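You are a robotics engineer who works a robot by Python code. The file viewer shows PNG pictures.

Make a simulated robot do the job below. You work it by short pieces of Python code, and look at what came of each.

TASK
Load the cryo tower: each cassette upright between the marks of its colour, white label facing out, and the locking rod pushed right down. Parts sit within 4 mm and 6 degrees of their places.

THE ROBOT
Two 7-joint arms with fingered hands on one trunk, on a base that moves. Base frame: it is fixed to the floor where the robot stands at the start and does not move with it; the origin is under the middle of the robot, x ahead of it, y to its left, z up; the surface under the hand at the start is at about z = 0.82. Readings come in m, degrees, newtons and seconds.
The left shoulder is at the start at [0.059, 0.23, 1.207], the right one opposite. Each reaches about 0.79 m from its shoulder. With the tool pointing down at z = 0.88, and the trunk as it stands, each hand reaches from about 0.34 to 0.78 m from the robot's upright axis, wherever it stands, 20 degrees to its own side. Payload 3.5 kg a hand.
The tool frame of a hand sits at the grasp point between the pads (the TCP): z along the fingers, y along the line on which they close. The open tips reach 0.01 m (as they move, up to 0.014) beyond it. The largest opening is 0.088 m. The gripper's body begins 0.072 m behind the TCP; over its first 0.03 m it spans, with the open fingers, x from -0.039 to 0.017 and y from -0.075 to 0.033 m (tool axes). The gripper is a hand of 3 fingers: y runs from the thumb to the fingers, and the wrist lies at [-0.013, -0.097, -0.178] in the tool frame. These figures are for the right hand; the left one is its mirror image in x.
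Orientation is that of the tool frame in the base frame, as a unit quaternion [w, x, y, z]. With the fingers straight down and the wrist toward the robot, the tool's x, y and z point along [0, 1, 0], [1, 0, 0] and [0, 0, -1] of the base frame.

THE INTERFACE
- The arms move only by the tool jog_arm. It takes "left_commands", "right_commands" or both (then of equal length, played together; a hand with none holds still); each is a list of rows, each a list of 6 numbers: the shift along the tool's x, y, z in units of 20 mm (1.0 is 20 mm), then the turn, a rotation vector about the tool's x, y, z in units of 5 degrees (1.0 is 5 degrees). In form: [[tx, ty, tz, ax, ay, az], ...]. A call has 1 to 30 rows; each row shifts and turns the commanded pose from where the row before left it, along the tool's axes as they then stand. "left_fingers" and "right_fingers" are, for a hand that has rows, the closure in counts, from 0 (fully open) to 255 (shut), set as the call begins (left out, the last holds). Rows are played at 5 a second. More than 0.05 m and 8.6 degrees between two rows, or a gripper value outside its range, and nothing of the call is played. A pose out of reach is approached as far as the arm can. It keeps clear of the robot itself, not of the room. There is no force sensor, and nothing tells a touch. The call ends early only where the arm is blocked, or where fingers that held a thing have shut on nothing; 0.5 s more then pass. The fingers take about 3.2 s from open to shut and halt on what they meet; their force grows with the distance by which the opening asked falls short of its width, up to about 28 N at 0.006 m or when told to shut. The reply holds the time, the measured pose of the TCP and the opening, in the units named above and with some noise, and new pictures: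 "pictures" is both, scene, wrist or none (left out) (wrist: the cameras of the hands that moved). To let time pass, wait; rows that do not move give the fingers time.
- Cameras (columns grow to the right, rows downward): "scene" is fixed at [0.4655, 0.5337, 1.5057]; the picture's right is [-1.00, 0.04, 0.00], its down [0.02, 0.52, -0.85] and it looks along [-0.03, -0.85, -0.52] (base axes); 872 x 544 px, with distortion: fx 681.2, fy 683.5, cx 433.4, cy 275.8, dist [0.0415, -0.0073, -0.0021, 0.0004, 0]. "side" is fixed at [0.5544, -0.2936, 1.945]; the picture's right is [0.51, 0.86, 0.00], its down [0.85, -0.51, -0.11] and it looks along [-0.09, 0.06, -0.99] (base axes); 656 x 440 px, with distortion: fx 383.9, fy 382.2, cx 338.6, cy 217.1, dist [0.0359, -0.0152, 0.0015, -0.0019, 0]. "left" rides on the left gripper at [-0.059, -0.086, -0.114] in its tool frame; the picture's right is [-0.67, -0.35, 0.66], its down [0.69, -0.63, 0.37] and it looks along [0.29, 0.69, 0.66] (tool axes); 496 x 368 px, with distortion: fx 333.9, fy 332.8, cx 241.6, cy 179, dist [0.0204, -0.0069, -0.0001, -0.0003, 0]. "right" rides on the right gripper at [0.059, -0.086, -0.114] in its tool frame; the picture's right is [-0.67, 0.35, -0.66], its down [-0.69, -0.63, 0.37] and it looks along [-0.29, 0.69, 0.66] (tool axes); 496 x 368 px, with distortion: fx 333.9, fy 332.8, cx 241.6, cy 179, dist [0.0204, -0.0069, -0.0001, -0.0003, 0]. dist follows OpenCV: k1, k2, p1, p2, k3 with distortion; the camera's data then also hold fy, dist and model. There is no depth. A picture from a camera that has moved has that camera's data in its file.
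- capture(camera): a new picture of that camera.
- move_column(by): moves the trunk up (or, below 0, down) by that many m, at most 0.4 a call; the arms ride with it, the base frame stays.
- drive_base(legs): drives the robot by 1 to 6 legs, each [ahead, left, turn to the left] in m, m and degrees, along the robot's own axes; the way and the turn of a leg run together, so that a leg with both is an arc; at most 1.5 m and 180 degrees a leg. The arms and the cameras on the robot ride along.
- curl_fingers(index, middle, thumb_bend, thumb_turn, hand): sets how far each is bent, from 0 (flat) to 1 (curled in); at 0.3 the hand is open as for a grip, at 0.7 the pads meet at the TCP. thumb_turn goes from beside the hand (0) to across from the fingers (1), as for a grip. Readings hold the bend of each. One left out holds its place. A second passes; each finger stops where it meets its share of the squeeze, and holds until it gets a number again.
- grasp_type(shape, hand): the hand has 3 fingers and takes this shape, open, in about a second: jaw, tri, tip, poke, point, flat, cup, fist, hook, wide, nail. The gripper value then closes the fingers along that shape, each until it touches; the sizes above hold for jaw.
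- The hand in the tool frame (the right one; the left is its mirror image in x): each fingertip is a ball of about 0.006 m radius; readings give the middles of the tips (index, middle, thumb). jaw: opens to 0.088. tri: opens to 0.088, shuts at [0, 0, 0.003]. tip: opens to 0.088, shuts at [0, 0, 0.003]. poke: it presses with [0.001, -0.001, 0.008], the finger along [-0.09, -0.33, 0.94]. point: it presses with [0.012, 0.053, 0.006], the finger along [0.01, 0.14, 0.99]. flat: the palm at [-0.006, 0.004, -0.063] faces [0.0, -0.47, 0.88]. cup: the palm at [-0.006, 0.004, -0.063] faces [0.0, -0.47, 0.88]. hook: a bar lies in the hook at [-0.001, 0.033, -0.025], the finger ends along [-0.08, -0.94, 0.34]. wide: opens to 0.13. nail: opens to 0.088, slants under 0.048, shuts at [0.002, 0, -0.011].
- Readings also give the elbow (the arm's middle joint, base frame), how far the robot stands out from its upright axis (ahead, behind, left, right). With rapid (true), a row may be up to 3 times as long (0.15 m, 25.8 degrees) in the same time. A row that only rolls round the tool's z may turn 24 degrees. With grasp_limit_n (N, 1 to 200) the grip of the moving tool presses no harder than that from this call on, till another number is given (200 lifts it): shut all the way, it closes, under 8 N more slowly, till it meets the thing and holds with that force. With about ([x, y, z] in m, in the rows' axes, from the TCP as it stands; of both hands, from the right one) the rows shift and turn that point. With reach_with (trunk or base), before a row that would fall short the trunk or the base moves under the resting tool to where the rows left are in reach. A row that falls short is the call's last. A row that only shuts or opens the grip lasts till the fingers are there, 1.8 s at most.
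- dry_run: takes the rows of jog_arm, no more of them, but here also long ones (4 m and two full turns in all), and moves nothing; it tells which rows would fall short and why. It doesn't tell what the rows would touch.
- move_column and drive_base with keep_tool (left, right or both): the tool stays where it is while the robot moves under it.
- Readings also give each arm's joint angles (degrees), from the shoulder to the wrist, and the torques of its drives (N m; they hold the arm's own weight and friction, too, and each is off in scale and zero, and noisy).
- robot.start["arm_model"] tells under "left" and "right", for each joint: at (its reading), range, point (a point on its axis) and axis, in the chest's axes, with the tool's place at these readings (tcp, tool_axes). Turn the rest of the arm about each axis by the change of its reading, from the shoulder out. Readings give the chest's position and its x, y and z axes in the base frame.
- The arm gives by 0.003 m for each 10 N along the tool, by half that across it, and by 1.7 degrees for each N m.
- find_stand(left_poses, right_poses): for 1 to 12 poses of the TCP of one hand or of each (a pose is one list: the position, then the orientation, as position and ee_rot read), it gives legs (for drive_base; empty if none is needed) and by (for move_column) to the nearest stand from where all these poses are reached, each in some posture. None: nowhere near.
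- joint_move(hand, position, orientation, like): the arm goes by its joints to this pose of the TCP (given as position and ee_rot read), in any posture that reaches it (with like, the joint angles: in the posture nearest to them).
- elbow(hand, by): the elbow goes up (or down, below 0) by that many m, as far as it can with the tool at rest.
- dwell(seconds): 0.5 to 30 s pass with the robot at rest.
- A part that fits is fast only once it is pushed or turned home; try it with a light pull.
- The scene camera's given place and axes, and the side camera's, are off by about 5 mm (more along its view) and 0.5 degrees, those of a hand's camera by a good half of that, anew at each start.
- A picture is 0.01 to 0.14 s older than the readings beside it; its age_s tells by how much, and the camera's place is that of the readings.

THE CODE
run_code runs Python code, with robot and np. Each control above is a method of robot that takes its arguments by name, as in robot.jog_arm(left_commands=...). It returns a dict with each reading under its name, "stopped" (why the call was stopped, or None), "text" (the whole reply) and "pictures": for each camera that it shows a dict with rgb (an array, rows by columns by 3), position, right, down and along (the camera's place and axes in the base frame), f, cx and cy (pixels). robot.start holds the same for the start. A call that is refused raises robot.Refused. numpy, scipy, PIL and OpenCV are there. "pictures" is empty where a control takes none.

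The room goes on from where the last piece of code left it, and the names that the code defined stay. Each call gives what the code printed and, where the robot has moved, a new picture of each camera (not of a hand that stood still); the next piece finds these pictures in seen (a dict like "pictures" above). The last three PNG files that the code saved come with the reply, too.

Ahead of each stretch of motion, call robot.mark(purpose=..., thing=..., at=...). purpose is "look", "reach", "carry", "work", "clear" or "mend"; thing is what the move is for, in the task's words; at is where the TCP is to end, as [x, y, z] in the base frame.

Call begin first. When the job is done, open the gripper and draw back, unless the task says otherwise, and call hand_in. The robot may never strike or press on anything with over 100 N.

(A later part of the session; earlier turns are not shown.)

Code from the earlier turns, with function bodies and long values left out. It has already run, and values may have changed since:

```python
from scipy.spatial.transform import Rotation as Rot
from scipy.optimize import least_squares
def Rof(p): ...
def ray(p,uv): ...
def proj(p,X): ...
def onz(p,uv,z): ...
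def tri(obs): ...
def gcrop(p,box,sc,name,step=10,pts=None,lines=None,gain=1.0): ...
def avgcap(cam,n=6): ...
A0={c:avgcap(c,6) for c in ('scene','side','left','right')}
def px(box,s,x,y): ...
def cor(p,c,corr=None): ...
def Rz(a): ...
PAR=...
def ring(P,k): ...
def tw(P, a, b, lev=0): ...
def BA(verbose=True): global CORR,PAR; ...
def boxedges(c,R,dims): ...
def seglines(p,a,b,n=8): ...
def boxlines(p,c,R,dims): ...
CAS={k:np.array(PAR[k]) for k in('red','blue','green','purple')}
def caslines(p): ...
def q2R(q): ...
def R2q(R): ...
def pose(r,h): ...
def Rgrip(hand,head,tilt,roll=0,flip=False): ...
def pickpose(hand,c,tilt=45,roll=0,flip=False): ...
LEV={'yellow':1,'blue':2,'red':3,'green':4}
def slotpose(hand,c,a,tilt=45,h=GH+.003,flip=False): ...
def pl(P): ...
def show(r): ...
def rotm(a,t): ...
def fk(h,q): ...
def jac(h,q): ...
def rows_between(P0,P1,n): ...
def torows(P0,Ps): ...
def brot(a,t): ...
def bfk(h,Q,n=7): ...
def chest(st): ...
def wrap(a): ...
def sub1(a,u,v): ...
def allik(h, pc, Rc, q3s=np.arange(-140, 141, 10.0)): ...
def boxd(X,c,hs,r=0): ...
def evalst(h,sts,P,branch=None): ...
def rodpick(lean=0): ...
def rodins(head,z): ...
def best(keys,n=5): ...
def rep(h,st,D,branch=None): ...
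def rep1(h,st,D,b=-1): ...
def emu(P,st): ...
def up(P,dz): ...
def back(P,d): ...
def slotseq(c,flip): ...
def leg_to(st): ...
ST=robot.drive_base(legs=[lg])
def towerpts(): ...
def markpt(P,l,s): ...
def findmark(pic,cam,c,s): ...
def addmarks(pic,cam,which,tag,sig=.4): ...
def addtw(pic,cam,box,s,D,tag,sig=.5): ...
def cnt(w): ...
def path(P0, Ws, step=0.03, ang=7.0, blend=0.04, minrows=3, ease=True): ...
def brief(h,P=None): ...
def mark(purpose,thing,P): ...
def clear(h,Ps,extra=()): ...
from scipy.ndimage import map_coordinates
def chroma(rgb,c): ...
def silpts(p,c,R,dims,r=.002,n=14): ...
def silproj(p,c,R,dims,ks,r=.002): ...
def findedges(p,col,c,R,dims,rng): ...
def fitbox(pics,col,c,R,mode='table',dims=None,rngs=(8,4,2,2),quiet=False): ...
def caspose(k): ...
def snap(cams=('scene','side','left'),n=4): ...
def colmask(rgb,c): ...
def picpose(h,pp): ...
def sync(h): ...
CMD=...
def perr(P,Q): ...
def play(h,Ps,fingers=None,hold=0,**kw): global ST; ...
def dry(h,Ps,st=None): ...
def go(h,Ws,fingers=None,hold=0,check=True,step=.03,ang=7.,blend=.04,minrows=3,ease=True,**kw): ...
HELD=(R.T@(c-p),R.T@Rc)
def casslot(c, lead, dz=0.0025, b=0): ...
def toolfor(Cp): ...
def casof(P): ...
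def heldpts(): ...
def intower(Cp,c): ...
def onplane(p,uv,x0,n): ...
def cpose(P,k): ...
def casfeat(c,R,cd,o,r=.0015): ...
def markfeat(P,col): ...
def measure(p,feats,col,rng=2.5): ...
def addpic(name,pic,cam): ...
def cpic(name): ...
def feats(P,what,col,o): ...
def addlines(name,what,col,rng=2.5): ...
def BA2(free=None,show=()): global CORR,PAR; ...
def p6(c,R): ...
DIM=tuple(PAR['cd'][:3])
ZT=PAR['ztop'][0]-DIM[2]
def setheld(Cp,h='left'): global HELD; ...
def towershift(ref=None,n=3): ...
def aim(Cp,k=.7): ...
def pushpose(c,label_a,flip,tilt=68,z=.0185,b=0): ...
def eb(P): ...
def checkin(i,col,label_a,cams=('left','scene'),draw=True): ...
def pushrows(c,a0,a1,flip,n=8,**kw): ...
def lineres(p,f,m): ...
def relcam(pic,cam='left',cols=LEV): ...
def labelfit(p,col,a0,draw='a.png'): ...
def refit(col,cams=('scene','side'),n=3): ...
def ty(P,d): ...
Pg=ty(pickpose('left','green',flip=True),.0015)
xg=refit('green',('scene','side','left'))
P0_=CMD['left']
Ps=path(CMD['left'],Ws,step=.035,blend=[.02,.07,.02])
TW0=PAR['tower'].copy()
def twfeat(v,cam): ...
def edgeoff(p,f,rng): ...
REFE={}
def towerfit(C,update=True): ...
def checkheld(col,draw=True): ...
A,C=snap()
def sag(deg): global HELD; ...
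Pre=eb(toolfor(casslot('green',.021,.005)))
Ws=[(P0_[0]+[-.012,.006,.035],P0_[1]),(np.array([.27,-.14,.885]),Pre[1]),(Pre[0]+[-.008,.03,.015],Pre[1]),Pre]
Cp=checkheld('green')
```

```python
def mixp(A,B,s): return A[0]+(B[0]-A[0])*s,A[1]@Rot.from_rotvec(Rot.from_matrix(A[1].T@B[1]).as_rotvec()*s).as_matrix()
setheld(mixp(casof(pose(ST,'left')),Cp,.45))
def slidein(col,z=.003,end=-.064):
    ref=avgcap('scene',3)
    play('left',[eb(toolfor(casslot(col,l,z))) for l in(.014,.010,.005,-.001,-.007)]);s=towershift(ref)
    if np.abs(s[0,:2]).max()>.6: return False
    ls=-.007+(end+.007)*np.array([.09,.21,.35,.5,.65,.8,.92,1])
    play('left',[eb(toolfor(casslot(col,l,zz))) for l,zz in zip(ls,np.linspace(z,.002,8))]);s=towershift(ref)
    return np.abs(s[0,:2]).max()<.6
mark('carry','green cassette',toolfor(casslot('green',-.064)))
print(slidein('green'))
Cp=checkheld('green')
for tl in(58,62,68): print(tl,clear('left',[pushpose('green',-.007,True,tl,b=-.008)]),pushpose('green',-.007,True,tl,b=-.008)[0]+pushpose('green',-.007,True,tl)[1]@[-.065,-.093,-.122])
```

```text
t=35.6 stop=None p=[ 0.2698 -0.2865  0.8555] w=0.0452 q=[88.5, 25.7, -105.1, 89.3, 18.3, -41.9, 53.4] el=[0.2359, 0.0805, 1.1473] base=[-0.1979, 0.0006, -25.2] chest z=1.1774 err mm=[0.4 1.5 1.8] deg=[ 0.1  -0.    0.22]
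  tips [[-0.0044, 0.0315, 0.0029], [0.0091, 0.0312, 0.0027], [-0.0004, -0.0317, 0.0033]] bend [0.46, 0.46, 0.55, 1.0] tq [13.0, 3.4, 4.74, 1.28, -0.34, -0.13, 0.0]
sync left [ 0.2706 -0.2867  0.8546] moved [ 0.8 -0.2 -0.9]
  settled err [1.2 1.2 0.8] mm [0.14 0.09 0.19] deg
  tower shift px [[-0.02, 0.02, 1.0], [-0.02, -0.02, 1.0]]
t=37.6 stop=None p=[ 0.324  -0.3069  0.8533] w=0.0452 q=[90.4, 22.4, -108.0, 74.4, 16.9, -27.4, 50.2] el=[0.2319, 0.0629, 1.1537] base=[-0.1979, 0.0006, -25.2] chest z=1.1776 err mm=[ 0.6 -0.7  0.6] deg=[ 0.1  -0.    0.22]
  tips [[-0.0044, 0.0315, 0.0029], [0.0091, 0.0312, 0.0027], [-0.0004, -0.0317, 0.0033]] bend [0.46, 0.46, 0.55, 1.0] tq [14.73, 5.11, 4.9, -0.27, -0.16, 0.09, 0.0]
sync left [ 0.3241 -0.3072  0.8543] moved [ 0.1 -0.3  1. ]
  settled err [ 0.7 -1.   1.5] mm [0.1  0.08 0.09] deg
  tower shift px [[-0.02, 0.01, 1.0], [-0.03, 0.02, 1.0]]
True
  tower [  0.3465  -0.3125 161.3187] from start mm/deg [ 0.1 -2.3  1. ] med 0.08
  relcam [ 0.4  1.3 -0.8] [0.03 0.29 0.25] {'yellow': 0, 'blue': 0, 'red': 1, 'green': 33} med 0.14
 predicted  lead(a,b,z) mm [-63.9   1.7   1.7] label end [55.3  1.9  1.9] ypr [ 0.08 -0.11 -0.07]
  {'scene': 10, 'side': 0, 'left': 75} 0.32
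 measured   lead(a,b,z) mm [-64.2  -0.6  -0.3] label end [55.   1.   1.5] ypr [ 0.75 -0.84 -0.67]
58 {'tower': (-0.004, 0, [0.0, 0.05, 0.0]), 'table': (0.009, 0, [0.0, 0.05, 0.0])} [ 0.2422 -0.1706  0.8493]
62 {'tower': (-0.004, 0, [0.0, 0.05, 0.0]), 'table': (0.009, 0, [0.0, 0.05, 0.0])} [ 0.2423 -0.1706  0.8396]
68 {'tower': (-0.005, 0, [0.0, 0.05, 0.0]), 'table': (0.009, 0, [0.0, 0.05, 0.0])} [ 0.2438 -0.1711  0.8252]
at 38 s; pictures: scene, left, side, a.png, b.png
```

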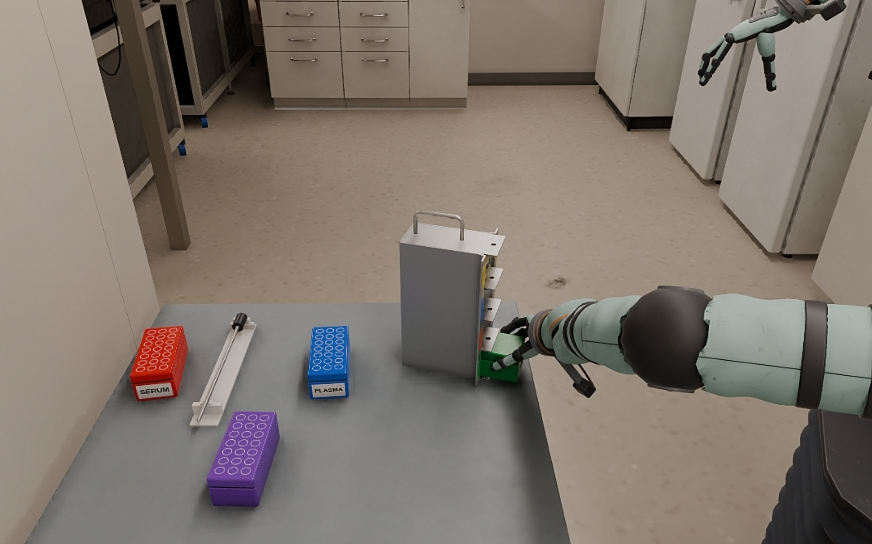

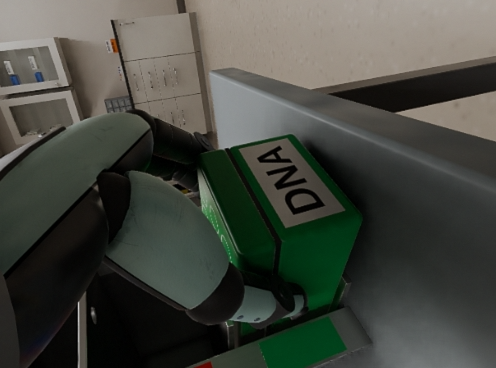

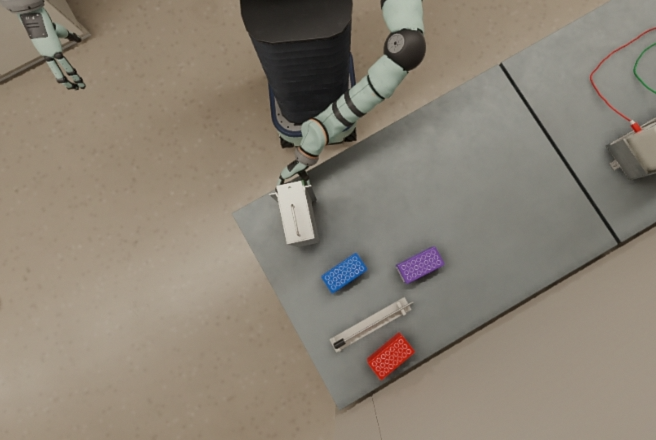

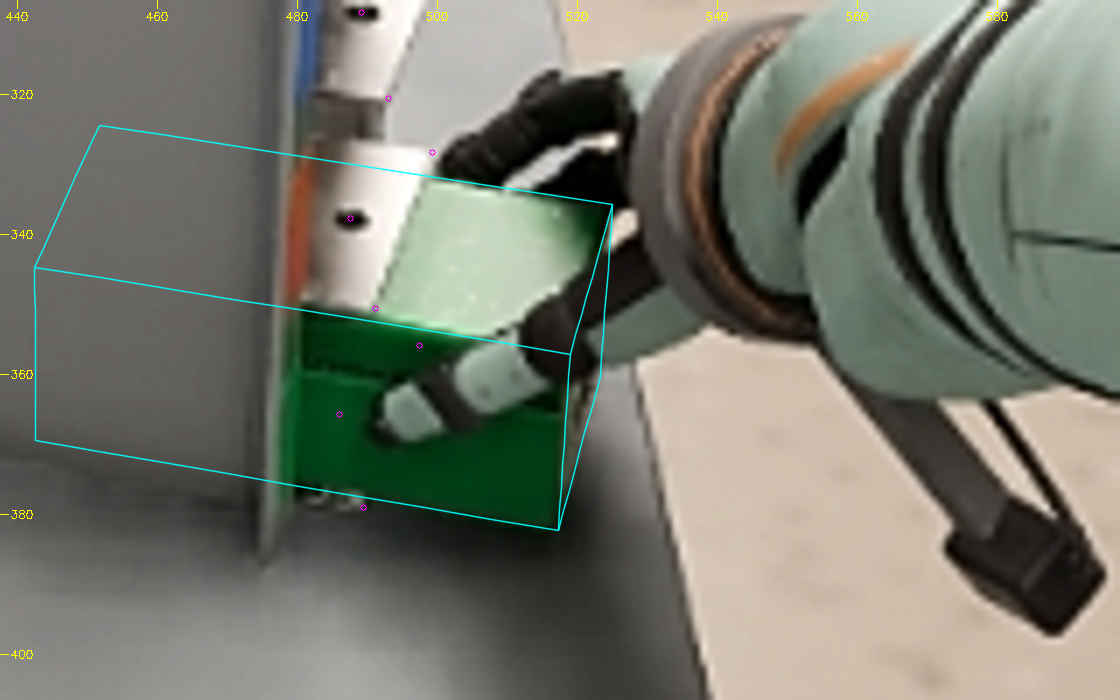

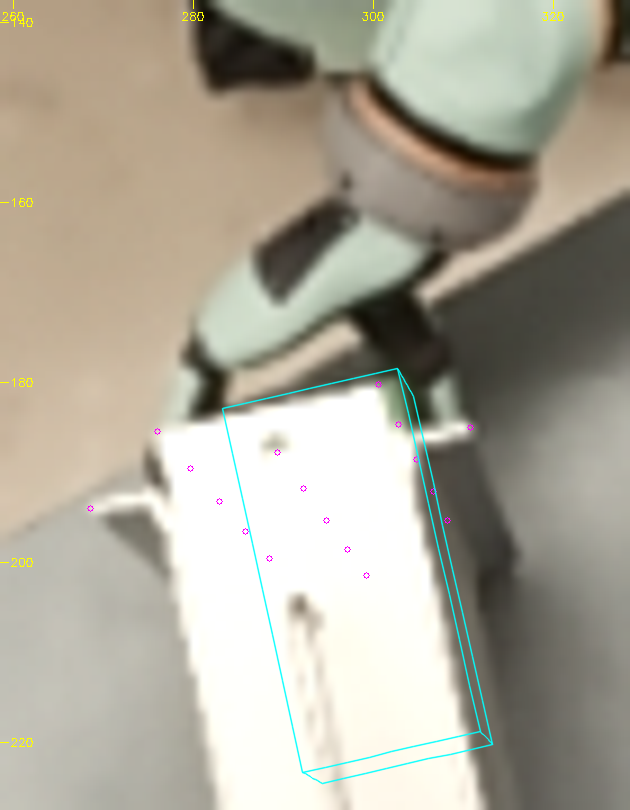

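```python
def release_push(col,flip,a0,a1=-.0068,tilt=66,z=.0185,b=-.007):
    Pb=eb(pushpose(col,a0+.008,flip,52,.03))
    t=dry('left',[Pb,pushpose(col,a0+.004,flip,tilt),pushpose(col,-.009,flip,tilt)]);assert 'every row' in t,t
    mark('clear',col+' cassette',Pb)
    play('left',[],fingers=cnt(.071),hold=1)
    assert ST['left_width']>.064
    assert go('left',[Pb],step=.018)
    Ps=pushrows(col,a0,a1,flip,tilt=tilt,z=z,b=b);ref=avgcap('scene',3)
    mark('work',col+' cassette',Ps[-1])
    play('left',Ps,fingers=cnt(.014));towershift(ref)
    pushreport(col)
def pushreport(col):
    A,C=snap();t0=PAR['tower'].copy();towerfit(C);print('  tower moved (a,b) mm',np.round(np.r_[(PAR['tower']-t0)[:2],0]@Rz(t0[2])*1000,2))
    p,R=pose(ST,'left');print([np.round((p+R@t-tw(PAR,0,0,LEV[col]))@Rz(PAR['tower'][2]),4) for t in ST['left_fingertips']])
    labelfit(relcam(A['left']),col,-.007)
def labelfit(p,col,a0,draw='a.png'):
    x=np.array([a0,0.,0.001]);mk=lambda x:casslot(col,x[0]-DIM[0],x[2],x[1])
    for rng in(5,3,2):
        m=measure(p,{k:v for k,v in casfeat(*mk(x),PAR['cd'],p['position']).items() if k[0]=='lab'},col,rng)
        s=least_squares(lambda x:np.r_[lineres(p,casfeat(*mk(x),PAR['cd'],p['position']),m)/.5,x[1]/.001,(x[2]-.001)/.0006],x,loss='soft_l1',x_scale=.001);x=s.x
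    print(col,'label a,b,z mm',np.round(x*1000,1),'n',[sum(k==('lab',i) for k,_ in m) for i in range(4)],'med',round(float(np.median(np.abs(s.fun)))*.5,2))
    if draw:
        f=casfeat(*mk(x),PAR['cd'],p['position']);u=proj(p,tw(PAR,0,0,LEV[col]-.5))[0].astype(int)
        ln=sum([seglines(p,*v[:2]) for k,v in f.items() if k[0]=='lab'],[])+sum([seglines(p,*v[:2]) for c in LEV for v in markfeat(PAR,c).values()],[])
        gcrop(p,(max(0,u[0]-130),max(0,u[1]-150),min(496,u[0]+150),min(368,u[1]+130)),4,draw,20,lines=ln,pts=[u for _,u in m]+list(proj(p,towerpts())),gain=1.7)
    return x
EB=np.array([.0011,.0006,.0016])
release_push('green',True,.055,tilt=65)
```

```text
t=39.1 stop=None p=[ 0.3237 -0.3067  0.8534] w=0.0712 q=[90.4, 22.4, -108.0, 74.4, 16.8, -27.4, 50.2] el=[0.2303, 0.0601, 1.1539] base=[-0.1979, 0.0006, -25.2] chest z=1.1776 err mm=[ 0.3 -0.5  0.7] deg=[-0.06 -0.02  0.26]
  tips [[-0.0045, 0.0422, 0.004], [0.0085, 0.0422, 0.0043], [0.0011, -0.0431, 0.0023]] bend [0.38, 0.37, 0.39, 0.98] tq [14.38, 4.35, 4.5, -0.17, -0.07, 0.07, 0.0]
sync left [ 0.3238 -0.3071  0.8545] moved [ 0.1 -0.4  1.1]
  settled err [ 0.4 -0.8  1.7] mm [0.07 0.05 0.07] deg
t=40.5 stop=None p=[ 0.2712 -0.2901  0.8507] w=0.0705 q=[84.9, 24.2, -104.1, 88.3, 11.9, -47.7, 54.7] el=[0.2354, 0.0795, 1.1286] base=[-0.1979, 0.0006, -25.2] chest z=1.1787 err mm=[-1.4 -1.7  1.1] deg=[-0.02  0.07  0.09]
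  tips [[-0.0045, 0.0422, 0.004], [0.0085, 0.0422, 0.0043], [0.0004, -0.042, 0.0023]] bend [0.38, 0.37, 0.39, 0.98] tq [12.83, 3.73, 4.96, 1.34, -0.18, 0.01, -0.05]
sync left [ 0.2732 -0.2885  0.8503] moved [ 2.   1.6 -0.4]
  settled err [ 0.7 -0.1  0.6] mm [ 0.03  0.1  -0.02] deg
t=44.2 stop=None p=[ 0.3393 -0.3039  0.8394] w=0.014 q=[79.2, 20.3, -103.6, 71.2, -9.7, -42.6, 59.5] el=[0.2237, 0.0762, 1.0952] base=[-0.1979, 0.0006, -25.2] chest z=1.1788 err mm=[-2.9  0.7  1.3] deg=[0.05 0.16 0.  ]
  tips [[-0.0047, 0.0121, 0.0031], [0.009, 0.0122, 0.0029], [-0.0004, -0.0138, 0.003]] bend [0.65, 0.65, 0.64, 1.0] tq [13.64, 4.81, 4.74, -0.28, -0.24, -0.25, 0.03]
sync left [ 0.3407 -0.303   0.8404] moved [1.4 0.9 1. ]
  settled err [-1.6  1.6  2.3] mm [ 0.07  0.02 -0.04] deg
  tower shift px [[-0.02, 0.04, 1.0], [0.0, 0.02, 1.0]]
  tower [  0.3465  -0.3125 161.3077] from start mm/deg [ 0.1  -2.28  0.98] med 0.08
  tower moved (a,b) mm [ 0.   -0.01  0.  ]
[array([0.0077, 0.005 , 0.0136]), array([0.0021, 0.0051, 0.0261]), array([ 0.006 , -0.0209,  0.0176])]
  relcam [-0.5 -1.3  0.8] [-0.02  0.39 -0.74] {'yellow': 0, 'blue': 0, 'red': 7, 'green': 29} med 0.12
green label a,b,z mm [-2.8  0.1  1.6] n [0, 10, 0, 9] med 0.2
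at 44 s; pictures: scene, left, side, a.png
```

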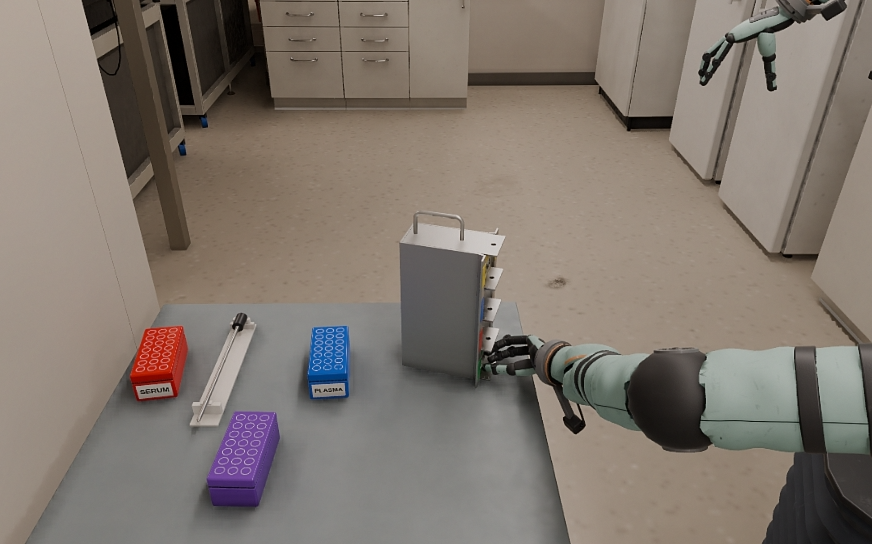

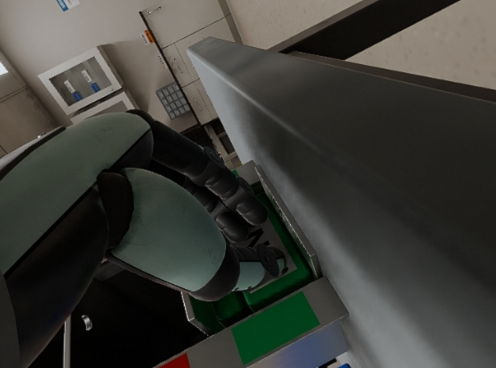

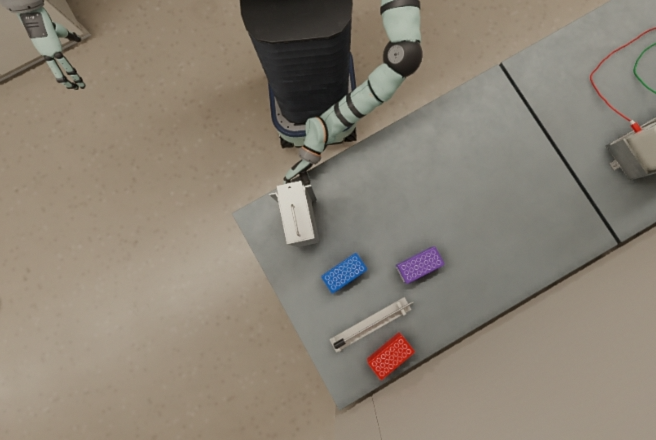

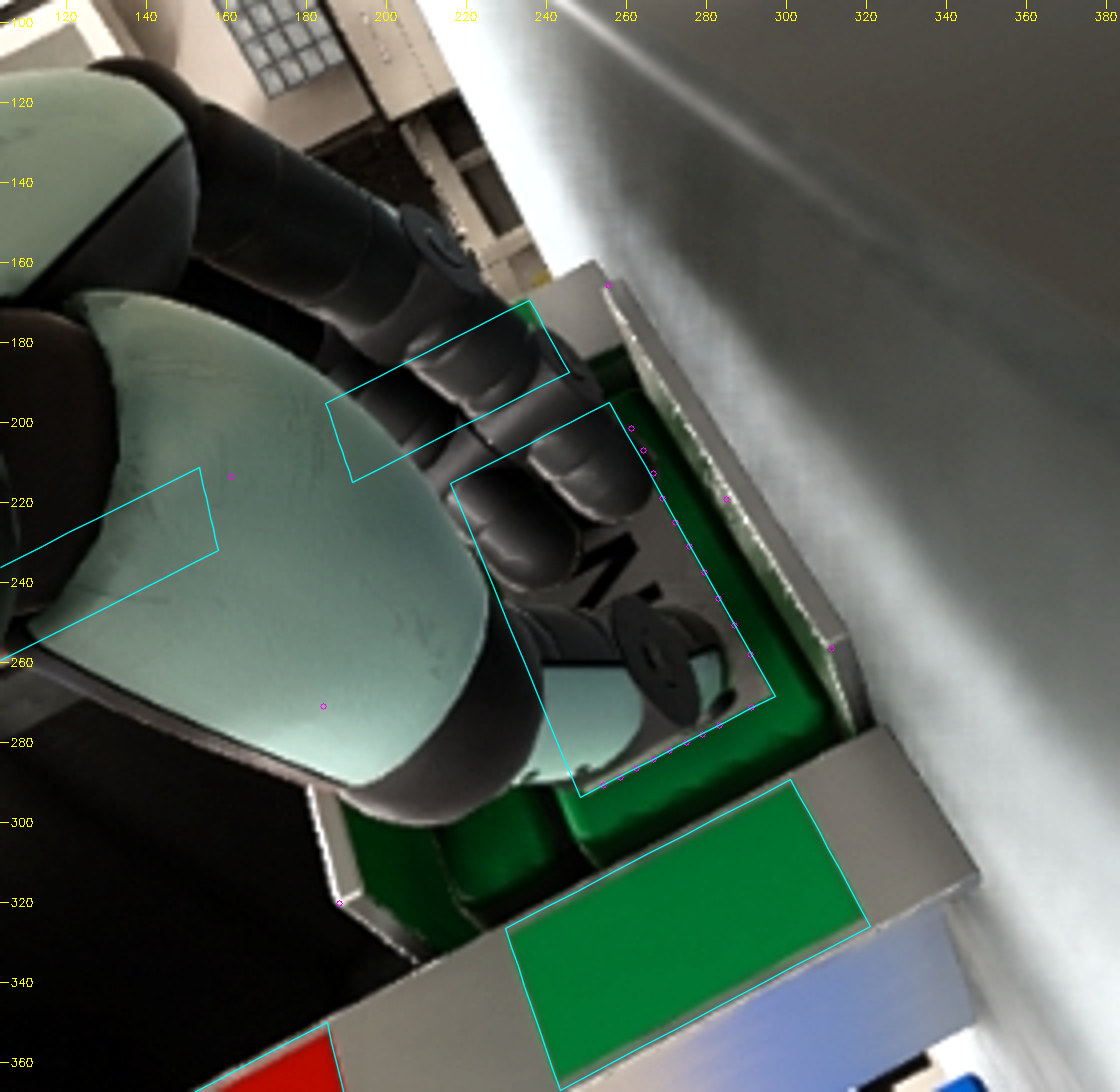

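```python
def nudge(col,d):
    ref=avgcap('scene',3);P=CMD['left'];Q=(P[0]+Rz(PAR['tower'][2])@[-d,0,0],P[1])
    mark('work',col+' cassette',Q);play('left',rows_between(P,Q,3));towershift(ref);pushreport(col)
nudge('green',.004)
```

```text
t=45.3 stop=None p=[ 0.345  -0.305   0.8391] w=0.0139 q=[79.2, 20.1, -103.5, 70.0, -10.5, -41.4, 59.6] el=[0.2237, 0.0762, 1.0952] base=[-0.1979, 0.0007, -25.2] chest z=1.1787 err mm=[-1.   0.9  1. ] deg=[ 0.01  0.1  -0.17]
  tips [[-0.0047, 0.0121, 0.0031], [0.009, 0.0122, 0.0029], [-0.0004, -0.0138, 0.003]] bend [0.65, 0.64, 0.64, 1.0] tq [15.01, 5.16, 4.49, -0.53, -0.3, -0.42, -0.04]
sync left [ 0.3452 -0.3041  0.8404] moved [0.2 0.9 1.3]
  settled err [-0.8  1.8  2.3] mm [-0.04 -0.06 -0.1 ] deg
  tower shift px [[-3.38, -0.58, 1.0], [-2.63, -0.41, 1.0]]
  tower [  0.351   -0.3148 161.7381] from start mm/deg [ 4.55 -4.63  1.42] med 0.08
  tower moved (a,b) mm [-4.96  0.79  0.  ]
[array([0.0081, 0.0037, 0.0136]), array([0.0025, 0.0039, 0.0261]), array([ 0.0061, -0.0222,  0.0175])]
  relcam [-0.4 -1.2  1. ] [-0.29  0.42 -0.4 ] {'yellow': 0, 'blue': 0, 'red': 9, 'green': 32} med 0.11
green label a,b,z mm [-6.8  0.2  1.5] n [2, 10, 0, 10] med 0.13
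at 45 s; pictures: scene, left, side, a.png
```

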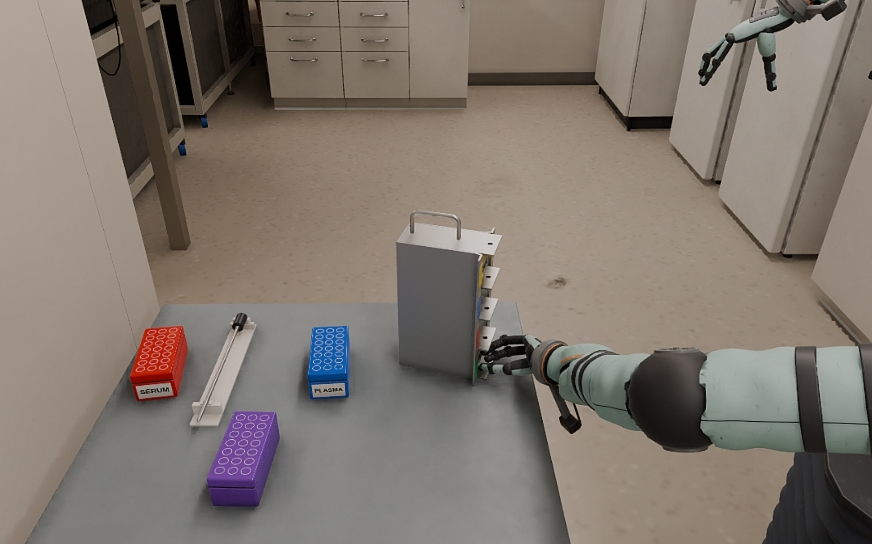

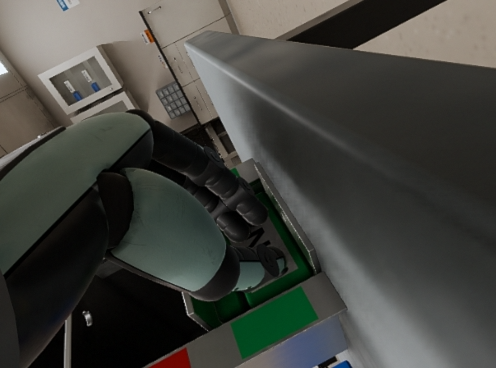

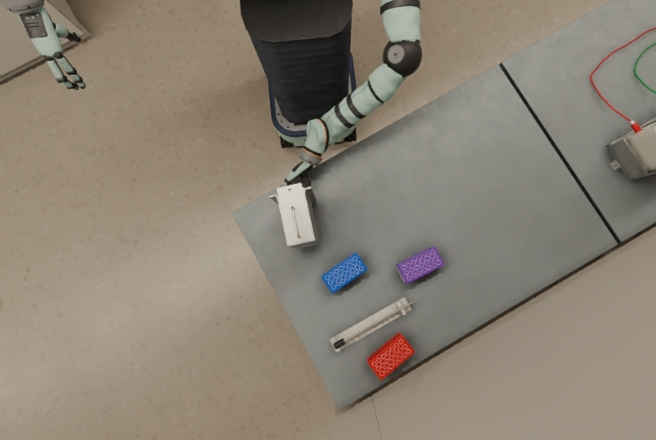

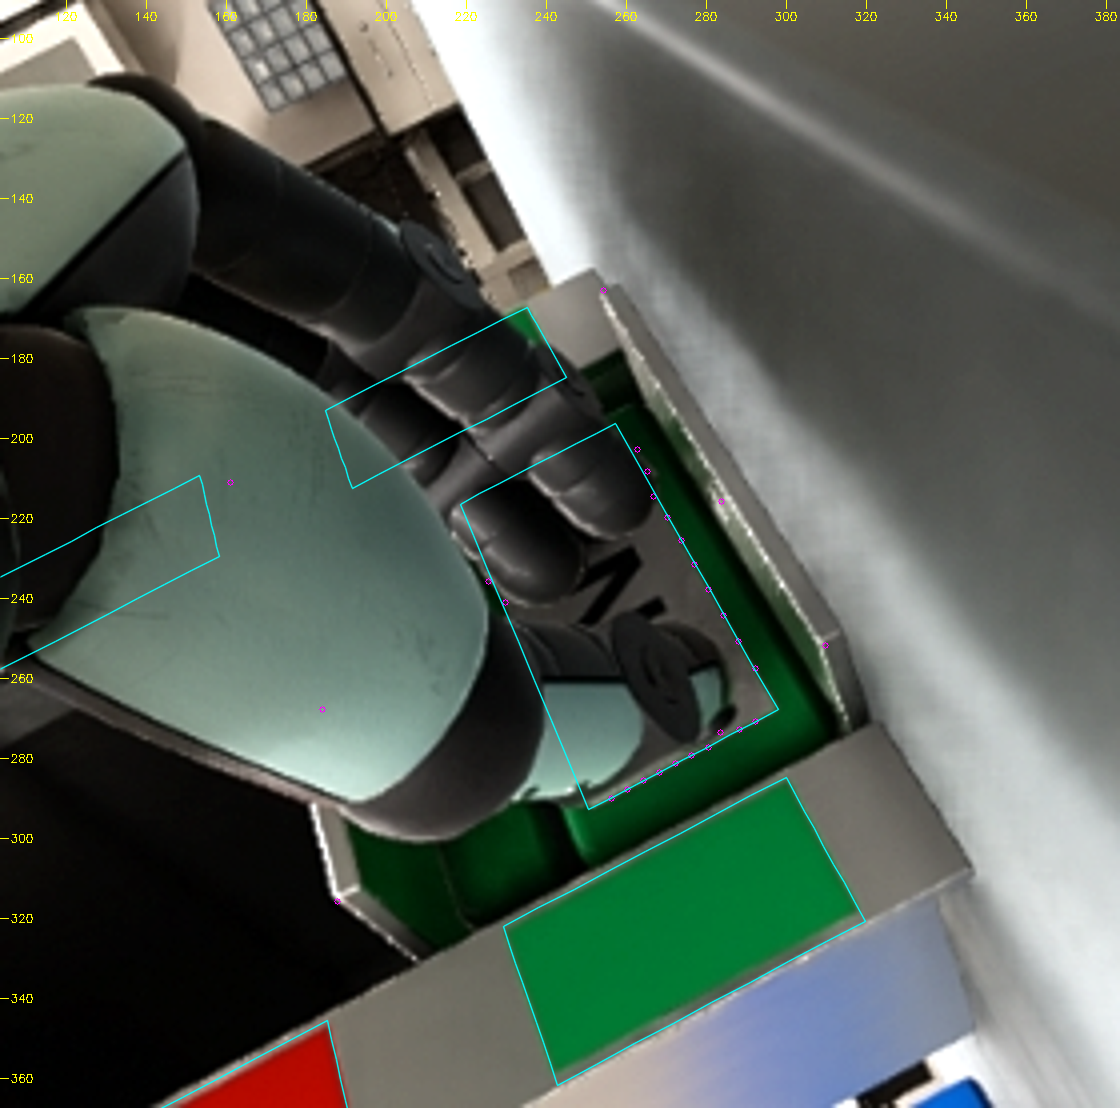

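```python
for k in('red','blue','purple'): CAS[k]=refit(k)
PC={'blue':pickpose('left','blue')}
for c in('red','blue'):
    PC[c+'_pre']=slotpose('left',c,.11);PC[c+'_in']=slotpose('left',c,.02);PC[c+'_p0']=pushpose(c,.06,False,62);PC[c+'_p1']=pushpose(c,-.007,False,62)
sts=[(x,y,a,z) for x in(-.35,-.3,-.25,-.2,-.15,-.1) for y in(-.6,-.5,-.4,-.3,-.25,-.2,-.15,-.1,0) for a in(-45,-30,-20,-10,0,10) for z in(-.1,0)]
for br in(1,-1):
    RES={k:evalst('left',sts,P,br) for k,P in PC.items()}
    print('branch',br,list(PC));best(list(PC),6);print();best(list(PC)[1:],6)
Pr=pickpose('left','red');Pbl=pickpose('left','blue')
def unemu(P,st):
    x,y,a=ST['robot x, y, heading'];M=Rz(st[2]-a);return M@(P[0]-[x,y,0])+[st[0],st[1],st[3]],M@P[1]
def cupseq(c): return [slotpose('left',c,.11),slotpose('left',c,.02),pushpose(c,.06,False,62),pushpose(c,-.007,False,62),pushpose(c,.04,False,62)]
for B in[(0,-.1,-60,0),(.03,-.2,-45,0)]:
  for Cc in[(-.15,-.15,-25,0),(-.12,-.25,-15,0),(-.25,-.3,-15,0),(-.3,-.3,-30,0),(-.3,-.45,-15,0)]:
    seq=[pushpose('green',.04,True,60),(np.array([.33,-.15,.95]),Rgrip('left',10,30,0,True)),(np.array([.5,0,1.]),Rgrip('left',70,0,0,True))]+[emu(P,B) for P in(up(back(Pr,.04),.06),Pr,up(Pr,.08),(np.array([.6,-.15,.97]),Rgrip('left',-65,45)))]+[emu(P,Cc) for P in[(np.array([.27,-.17,.96]),Rgrip('left',-25,45))]+cupseq('red')]
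    print(B,Cc,dry('left',seq)[:210])
```

```text
red was [ 0.853  -0.3138 97.6686] now [ 0.853  -0.3137 97.5137] {'scene': 32, 'side': 34} 0.25
blue was [ 0.5927 -0.3065 93.0103] now [ 0.5928 -0.3061 92.9463] {'scene': 34, 'side': 29} 0.39
purple was [  0.6838  -0.1112 -94.0118] now [  0.6837  -0.1108 -94.2522] {'scene': 60, 'side': 31} 0.29
branch 1 ['blue', 'red_pre', 'red_in', 'red_p0', 'red_p1', 'blue_pre', 'blue_in', 'blue_p0', 'blue_p1']
(-0.15, 0, -45, -0.1) 17 [20, 27, 27, 17, 17, 27, 27, 17, 17]
(-0.15, -0.1, -30, 0) 17 [21, 26, 27, 17, 17, 27, 27, 17, 17]
(-0.15, -0.1, -30, -0.1) 17 [21, 24, 27, 24, 17, 27, 27, 27, 22]
(-0.2, -0.2, -20, -0.1) 17 [18, 27, 27, 17, 17, 28, 27, 19, 17]
(-0.2, -0.15, -30, -0.1) 17 [21, 27, 27, 17, 17, 27, 27, 18, 17]
(-0.15, -0.15, -20, -0.1) 17 [21, 31, 27, 24, 17, 24, 30, 17, 25]

(-0.35, -0.5, 0, 0) 30 [35, 30, 37, 35, 35, 32, 34, 32]
(-0.3, -0.5, 10, 0) 29 [36, 29, 34, 31, 33, 29, 36, 32]
(-0.35, -0.5, -10, 0) 28 [33, 33, 38, 37, 28, 36, 36, 34]
(-0.3, -0.5, 0, 0) 26 [31, 35, 38, 35, 26, 36, 35, 37]
(-0.35, -0.4, 0, 0) 26 [33, 29, 37, 32, 26, 32, 40, 33]
(-0.35, -0.5, 0, -0.1) 25 [30, 34, 33, 31, 25, 36, 35, 34]
branch -1 ['blue', 'red_pre', 'red_in', 'red_p0', 'red_p1', 'blue_pre', 'blue_in', 'blue_p0', 'blue_p1']
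(-0.2, -0.1, -30, -0.1) 21 [21, 27, 27, 23, 27, 27, 27, 26, 27]
(-0.15, -0.2, -20, -0.1) 21 [21, 26, 27, 26, 27, 24, 29, 25, 27]
(-0.15, -0.1, -30, -0.1) 21 [21, 24, 27, 24, 25, 21, 27, 27, 27]
(-0.15, -0.15, -30, -0.1) 21 [21, 27, 27, 21, 21, 24, 27, 27, 25]
(-0.15, -0.2, -10, -0.1) 20 [21, 25, 34, 20, 25, 21, 31, 22, 24]
(-0.15, -0.25, -10, -0.1) 20 [21, 22, 33, 27, 27, 21, 37, 20, 27]

(-0.35, -0.6, 0, 0) 34 [39, 42, 36, 34, 37, 41, 38, 36]
(-0.35, -0.6, 10, -0.1) 33 [41, 40, 37, 33, 35, 38, 40, 35]
(-0.35, -0.6, 0, -0.1) 31 [35, 40, 41, 38, 31, 43, 38, 41]
(-0.3, -0.6, 10, 0) 30 [36, 39, 34, 30, 35, 37, 35, 32]
(-0.35, -0.6, 10, 0) 30 [39, 37, 33, 30, 39, 40, 35, 32]
(-0.2, -0.3, 10, -0.1) 29 [31, 31, 29, 30, 33, 29, 33, 33]
(0, -0.1, -60, 0) (-0.15, -0.15, -25, 0) left hand would fall short: row 8, 9, 10, 11, 12, 13 (row 8: joint 4, 7 at its end (1 is at the shoulder); short by 0.303 m and 4.0 degrees; another posture of the arm reaches the last pose; with reach_with the
(0, -0.1, -60, 0) (-0.12, -0.25, -15, 0) left hand would fall short: row 8, 9, 10, 11, 12, 13 (row 8: joint 4, 7 at its end (1 is at the shoulder); short by 0.284 m and 4.0 degrees; another posture of the arm reaches the last pose; with reach_with the
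(0, -0.1, -60, 0) (-0.25, -0.3, -15, 0) every row is in reach
(0, -0.1, -60, 0) (-0.3, -0.3, -30, 0) every row is in reach
(0, -0.1, -60, 0) (-0.3, -0.45, -15, 0) every row is in reach
(0.03, -0.2, -45, 0) (-0.15, -0.15, -25, 0) left hand would fall short: row 8, 9, 10, 11, 12, 13 (row 8: joint 4, 7 at its end (1 is at the shoulder); short by 0.256 m and 19.0 degrees; another posture of the arm reaches the last pose; with reach_with th
(0.03, -0.2, -45, 0) (-0.12, -0.25, -15, 0) left hand would fall short: row 8, 9, 10, 11, 12, 13 (row 8: joint 4, 7 at its end (1 is at the shoulder); short by 0.238 m and 9.0 degrees; another posture of the arm reaches the last pose; with reach_with the
(0.03, -0.2, -45, 0) (-0.25, -0.3, -15, 0) every row is in reach
(0.03, -0.2, -45, 0) (-0.3, -0.3, -30, 0) every row is in reach
(0.03, -0.2, -45, 0) (-0.3, -0.45, -15, 0) every row is in reach
at 45 s; pictures: scene, side
```

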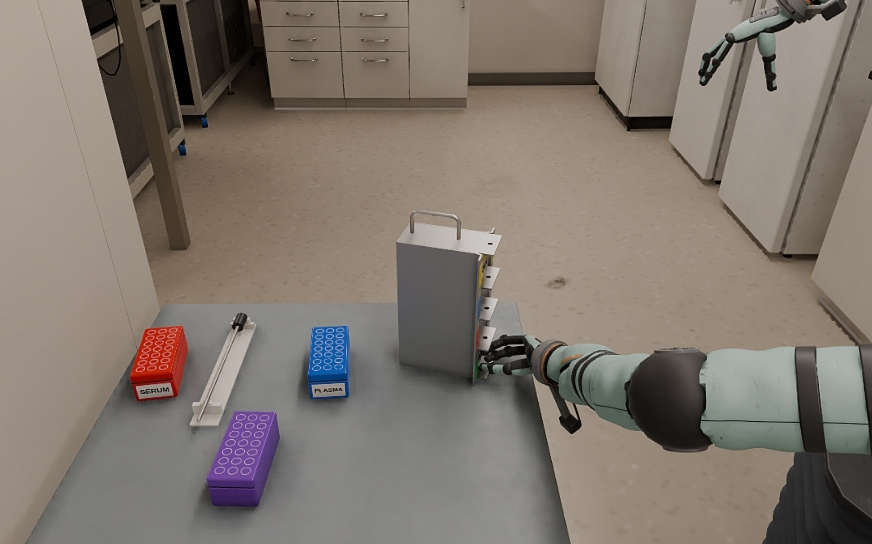

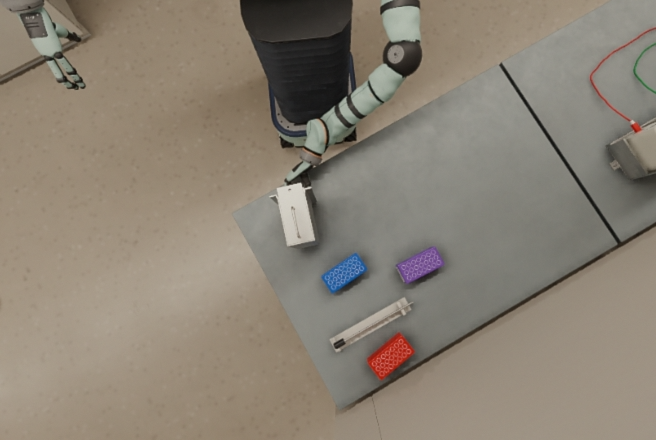

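```python
B=(.01,-.15,-50,0)
Pr=ty(pickpose('left','red'),.001)
Pk=(np.array([.55,-.12,.97]),Rgrip('left',-88,30))
Ws=[eb(pushpose('green',.04,True,58,.03,-.007)),(np.array([.32,-.17,.94]),Rgrip('left',10,30,0,True)),Pk]
Ps=path(CMD['left'],Ws,step=.04,ang=8.3,blend=[.02,.07]);print(len(Ps),clear('left',Ps[1:]))
print(dry('left',Ps+[emu(P,B) for P in(Pk,up(back(Pr,.03),.05),Pr)]))
mark('reach','red cassette',Pr)
go('left',Ws,step=.04,ang=8.3,blend=[.02,.07],fingers=cnt(.073))
```

```text
20 {'tower': (0.026, 0, [0.0, 0.05, 0.0]), 'table': (0.021, 0, [0.0, 0.05, 0.0])}
every row is in reach
t=49.9 stop=None p=[ 0.5513 -0.1193  0.9712] w=0.0731 q=[85.8, 47.7, -85.2, 59.9, 80.4, -41.7, 94.0] el=[0.2604, 0.187, 1.1813] base=[-0.1979, 0.0006, -25.2] chest z=1.177 err mm=[1.3 0.7 1.2] deg=[-0.25  0.01  0.26]
  tips [[-0.0048, 0.0421, 0.0027], [0.0092, 0.0431, 0.0028], [-0.0005, -0.0428, 0.0033]] bend [0.37, 0.37, 0.37, 0.98] tq [14.46, 5.34, 4.6, 0.12, -0.16, 0.48, -0.01]
sync left [ 0.552  -0.1197  0.9721] moved [ 0.7 -0.4  0.9]
  settled err [2.  0.3 2.1] mm [-0.31  0.11  0.19] deg
at 50 s; pictures: scene, left, side
```

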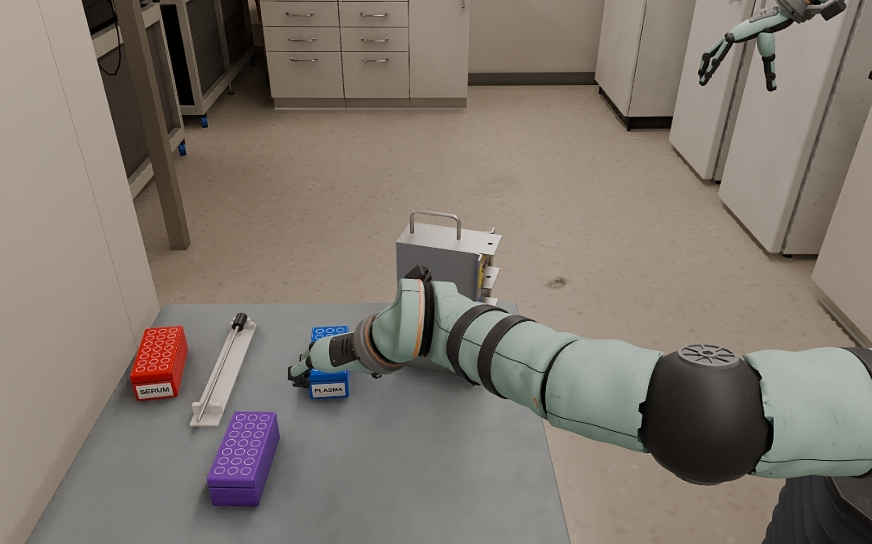

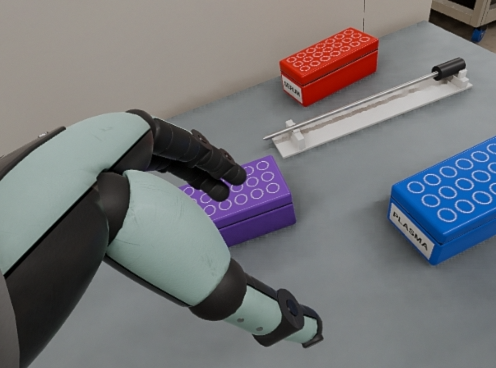

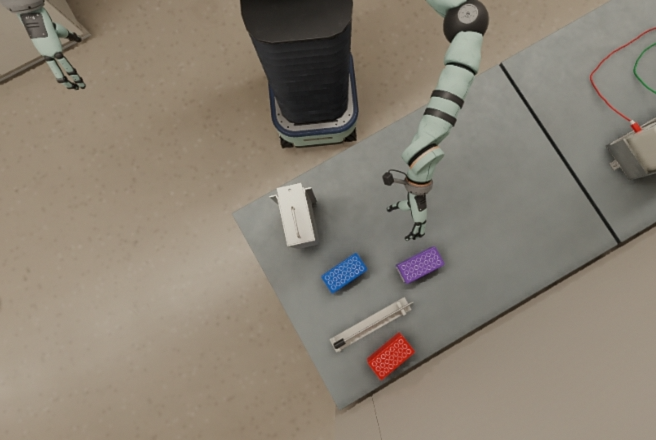

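```python
A8,C8=snap()
gcrop(C8['left'],(400,40,490,110),12,'a.png',10)
lg=leg_to(B);print(lg)
ST=robot.drive_base(legs=[lg],keep_tool='left');print(ST['text'])
P_=sync('left');print(perr(P_,CMD['left']))
```

```text
[0.25861902101222584, 0.007589466566115348, -24.8]
t: 54.8
left_position: [0.5482, -0.1074, 0.9716]
left_ee_rot: [0.19, 0.664, 0.7, -0.18]
left_width: 0.0731
left_shape: jaw
left_bend: [0.37, 0.37, 0.37, 0.98]
left_fingertips: [[-0.0048, 0.0421, 0.0027], [0.0092, 0.0431, 0.0028], [-0.0005, -0.0428, 0.0033]]
left_joint angles: [61.3, 118.6, -86.7, 139.1, 34.4, -46.1, 152.9]
left_joint torques: [3.29, 6.18, 3.94, 0.37, -0.13, -0.03, -0.01]
left_elbow: [0.3844, 0.2124, 1.2898]
right_position: [-0.08, -0.6796, 1.2004]
right_ee_rot: [-0.002, 0.926, 0.377, 0.0]
right_width: 0.0877
right_shape: jaw
right_bend: [0.3, 0.3, 0.3, 0.97]
right_fingertips: [[0.0049, 0.0489, 0.0017], [-0.0092, 0.0506, 0.003], [0.0001, -0.0501, 0.0016]]
right_joint angles: [50.0, 142.7, -39.4, 117.9, 145.9, -57.3, 20.4]
right_joint torques: [1.34, 6.02, 4.39, -3.84, -0.01, 0.31, 0.07]
right_elbow: [-0.3602, -0.4118, 1.3811]
trunk travel left (down, up): [-0.254, 0.201]
robot x, y, heading: [-0.0162, -0.1172, -45.7]
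stands out: [0.431, 0.257, 0.593, 0.521]
chest position: [-0.0162, -0.1218, 1.1769]
chest axes: [[0.6952, -0.7106, -0.1084], [0.7148, 0.6993, 0.0], [0.0758, -0.0775, 0.9941]]
cut short: leg 1
sync left [ 0.5503 -0.107   0.9719] moved [2.1 0.4 0.3]
[ 0.3 13.   1.9] mm [-0.36 -0.19  0.95] deg
at 55 s; pictures: scene, right, left, side, a.png
```

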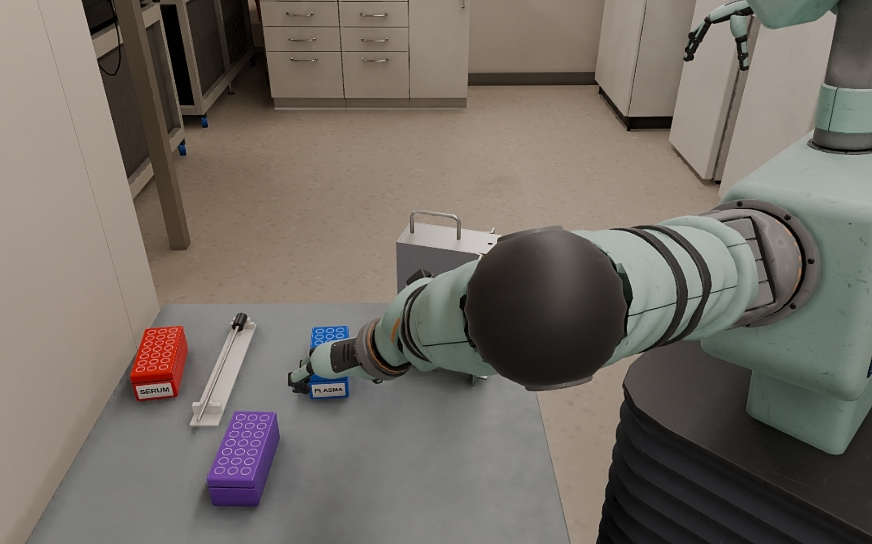

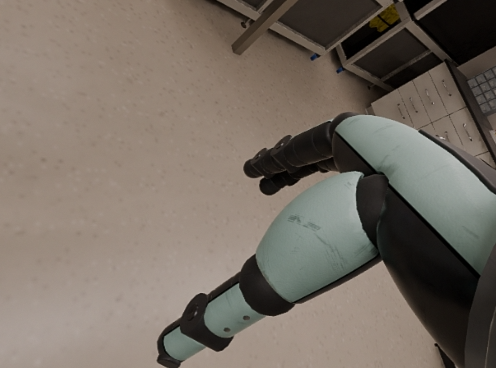

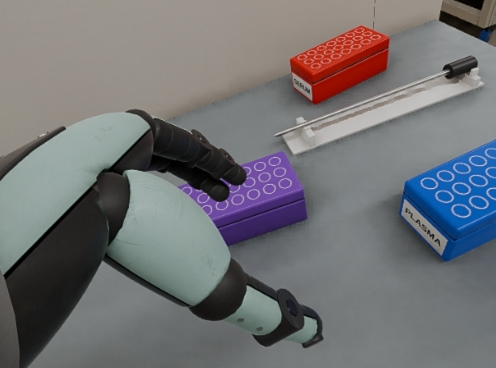

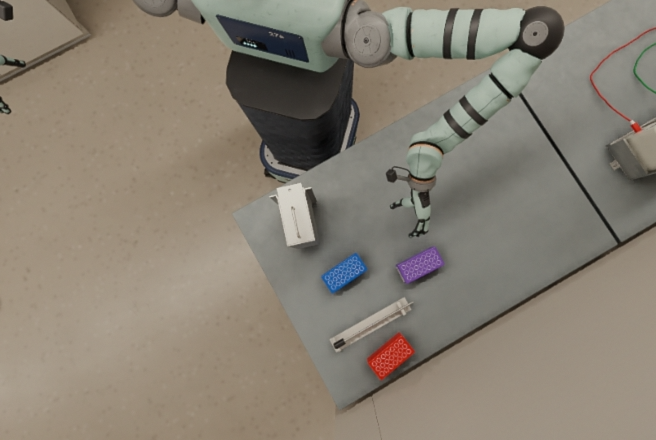

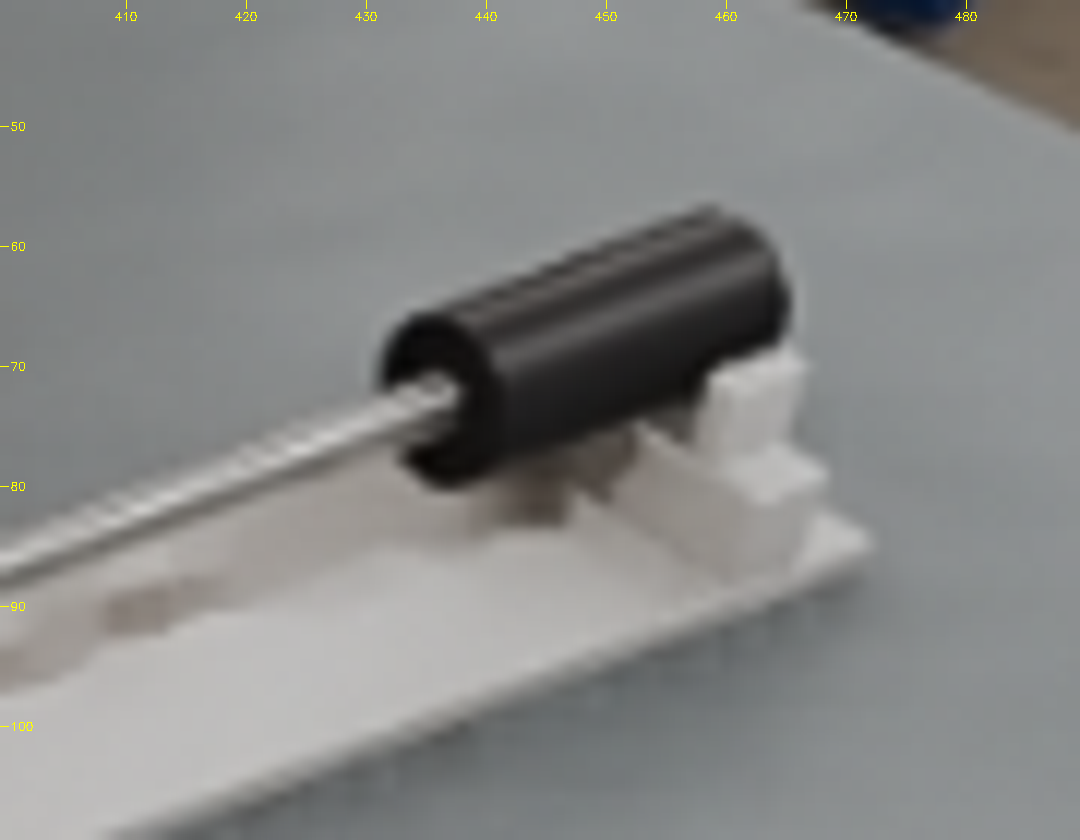

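```python
CMD['left']=eb(P_)
Pp=up(back(Pr,.015),.03);Pp=(Pp[0]+[-.004,0,0],Pp[1])
print(dry('left',[eb(Pp),eb(Pr)]))
x,y,a=ST['robot x, y, heading']
rep1('left',(x,y,a,0),{'red':Pr});rep1('left',B,{'red':Pr})
print(Pr[0],Pr[0]+Pr[1]@[0,.058,-.028],clear('left',[Pp,Pr]))
# wall foot from the hand camera: seam of the wall panel, seen in two cameras
print(tri([(C8['left'],(364,20)),(cor(A0['right'],'right'),(225,82))]))
def planeline(p,u1,u2):
    o,d1=ray(p,u1);_,d2=ray(p,u2);n=np.cross(d1,d2);n/=np.linalg.norm(n);return n,n@o
for nm_,(p,uv) in {'L':(C8['left'],(364,15)),'R':(cor(A0['right'],'right'),(225,82.3)),'S':(cor(A0['scene'],'scene'),(130.5,327))}.items():
    o,d=ray(p,uv);print(nm_,[np.round(o+d*(xx-o[0])/d[0],4) for xx in(.915,.925,.935)])
```

```text
left hand would fall short: row 2 (row 2: joint 3, 7 at its end (1 is at the shoulder); short by 0.029 m and 0.0 degrees; the last pose is in reach with the trunk moved by -0.1 m; with reach_with the robot looks for a place from which the rows are in reach)
left (-0.0162, -0.1172, -45.7, 0)
  red         -99 [  68   38 -140    5 -137  -21    5] [ 0.46 -0.08  1.06] 0.167 0.042
left (0.01, -0.15, -50, 0)
  red          21 [ 42  59 -40  46  71 -20  75] [ 0.51 -0.02  1.06] 0.195 0.042
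[ 0.8504 -0.2862  0.8503] [ 0.9053 -0.259   0.8701] {'table': (0.019, 1, [0.0, 0.05, 0.0]), 'wall': (0.006, 1, [0.0, 0.052, -0.028]), 'tray': (0.01, 1, [0.0, -0.05, 0.0]), 'red': (-0.001, 1, [0.0, -0.035, -0.04])}
(array([ 0.9375, -0.4198,  0.8508]), [0.0084, 0.0084])
L [array([ 0.915 , -0.4093,  0.8614]), array([ 0.925 , -0.4158,  0.8561]), array([ 0.935 , -0.4224,  0.8508])]
R [array([ 0.915 , -0.4171,  0.8756]), array([ 0.925 , -0.4177,  0.8687]), array([ 0.935 , -0.4183,  0.8619])]
S [array([ 0.915 , -0.3784,  0.8632]), array([ 0.925 , -0.3988,  0.8489]), array([ 0.935 , -0.4192,  0.8345])]
at 55 s; pictures: scene, side
```

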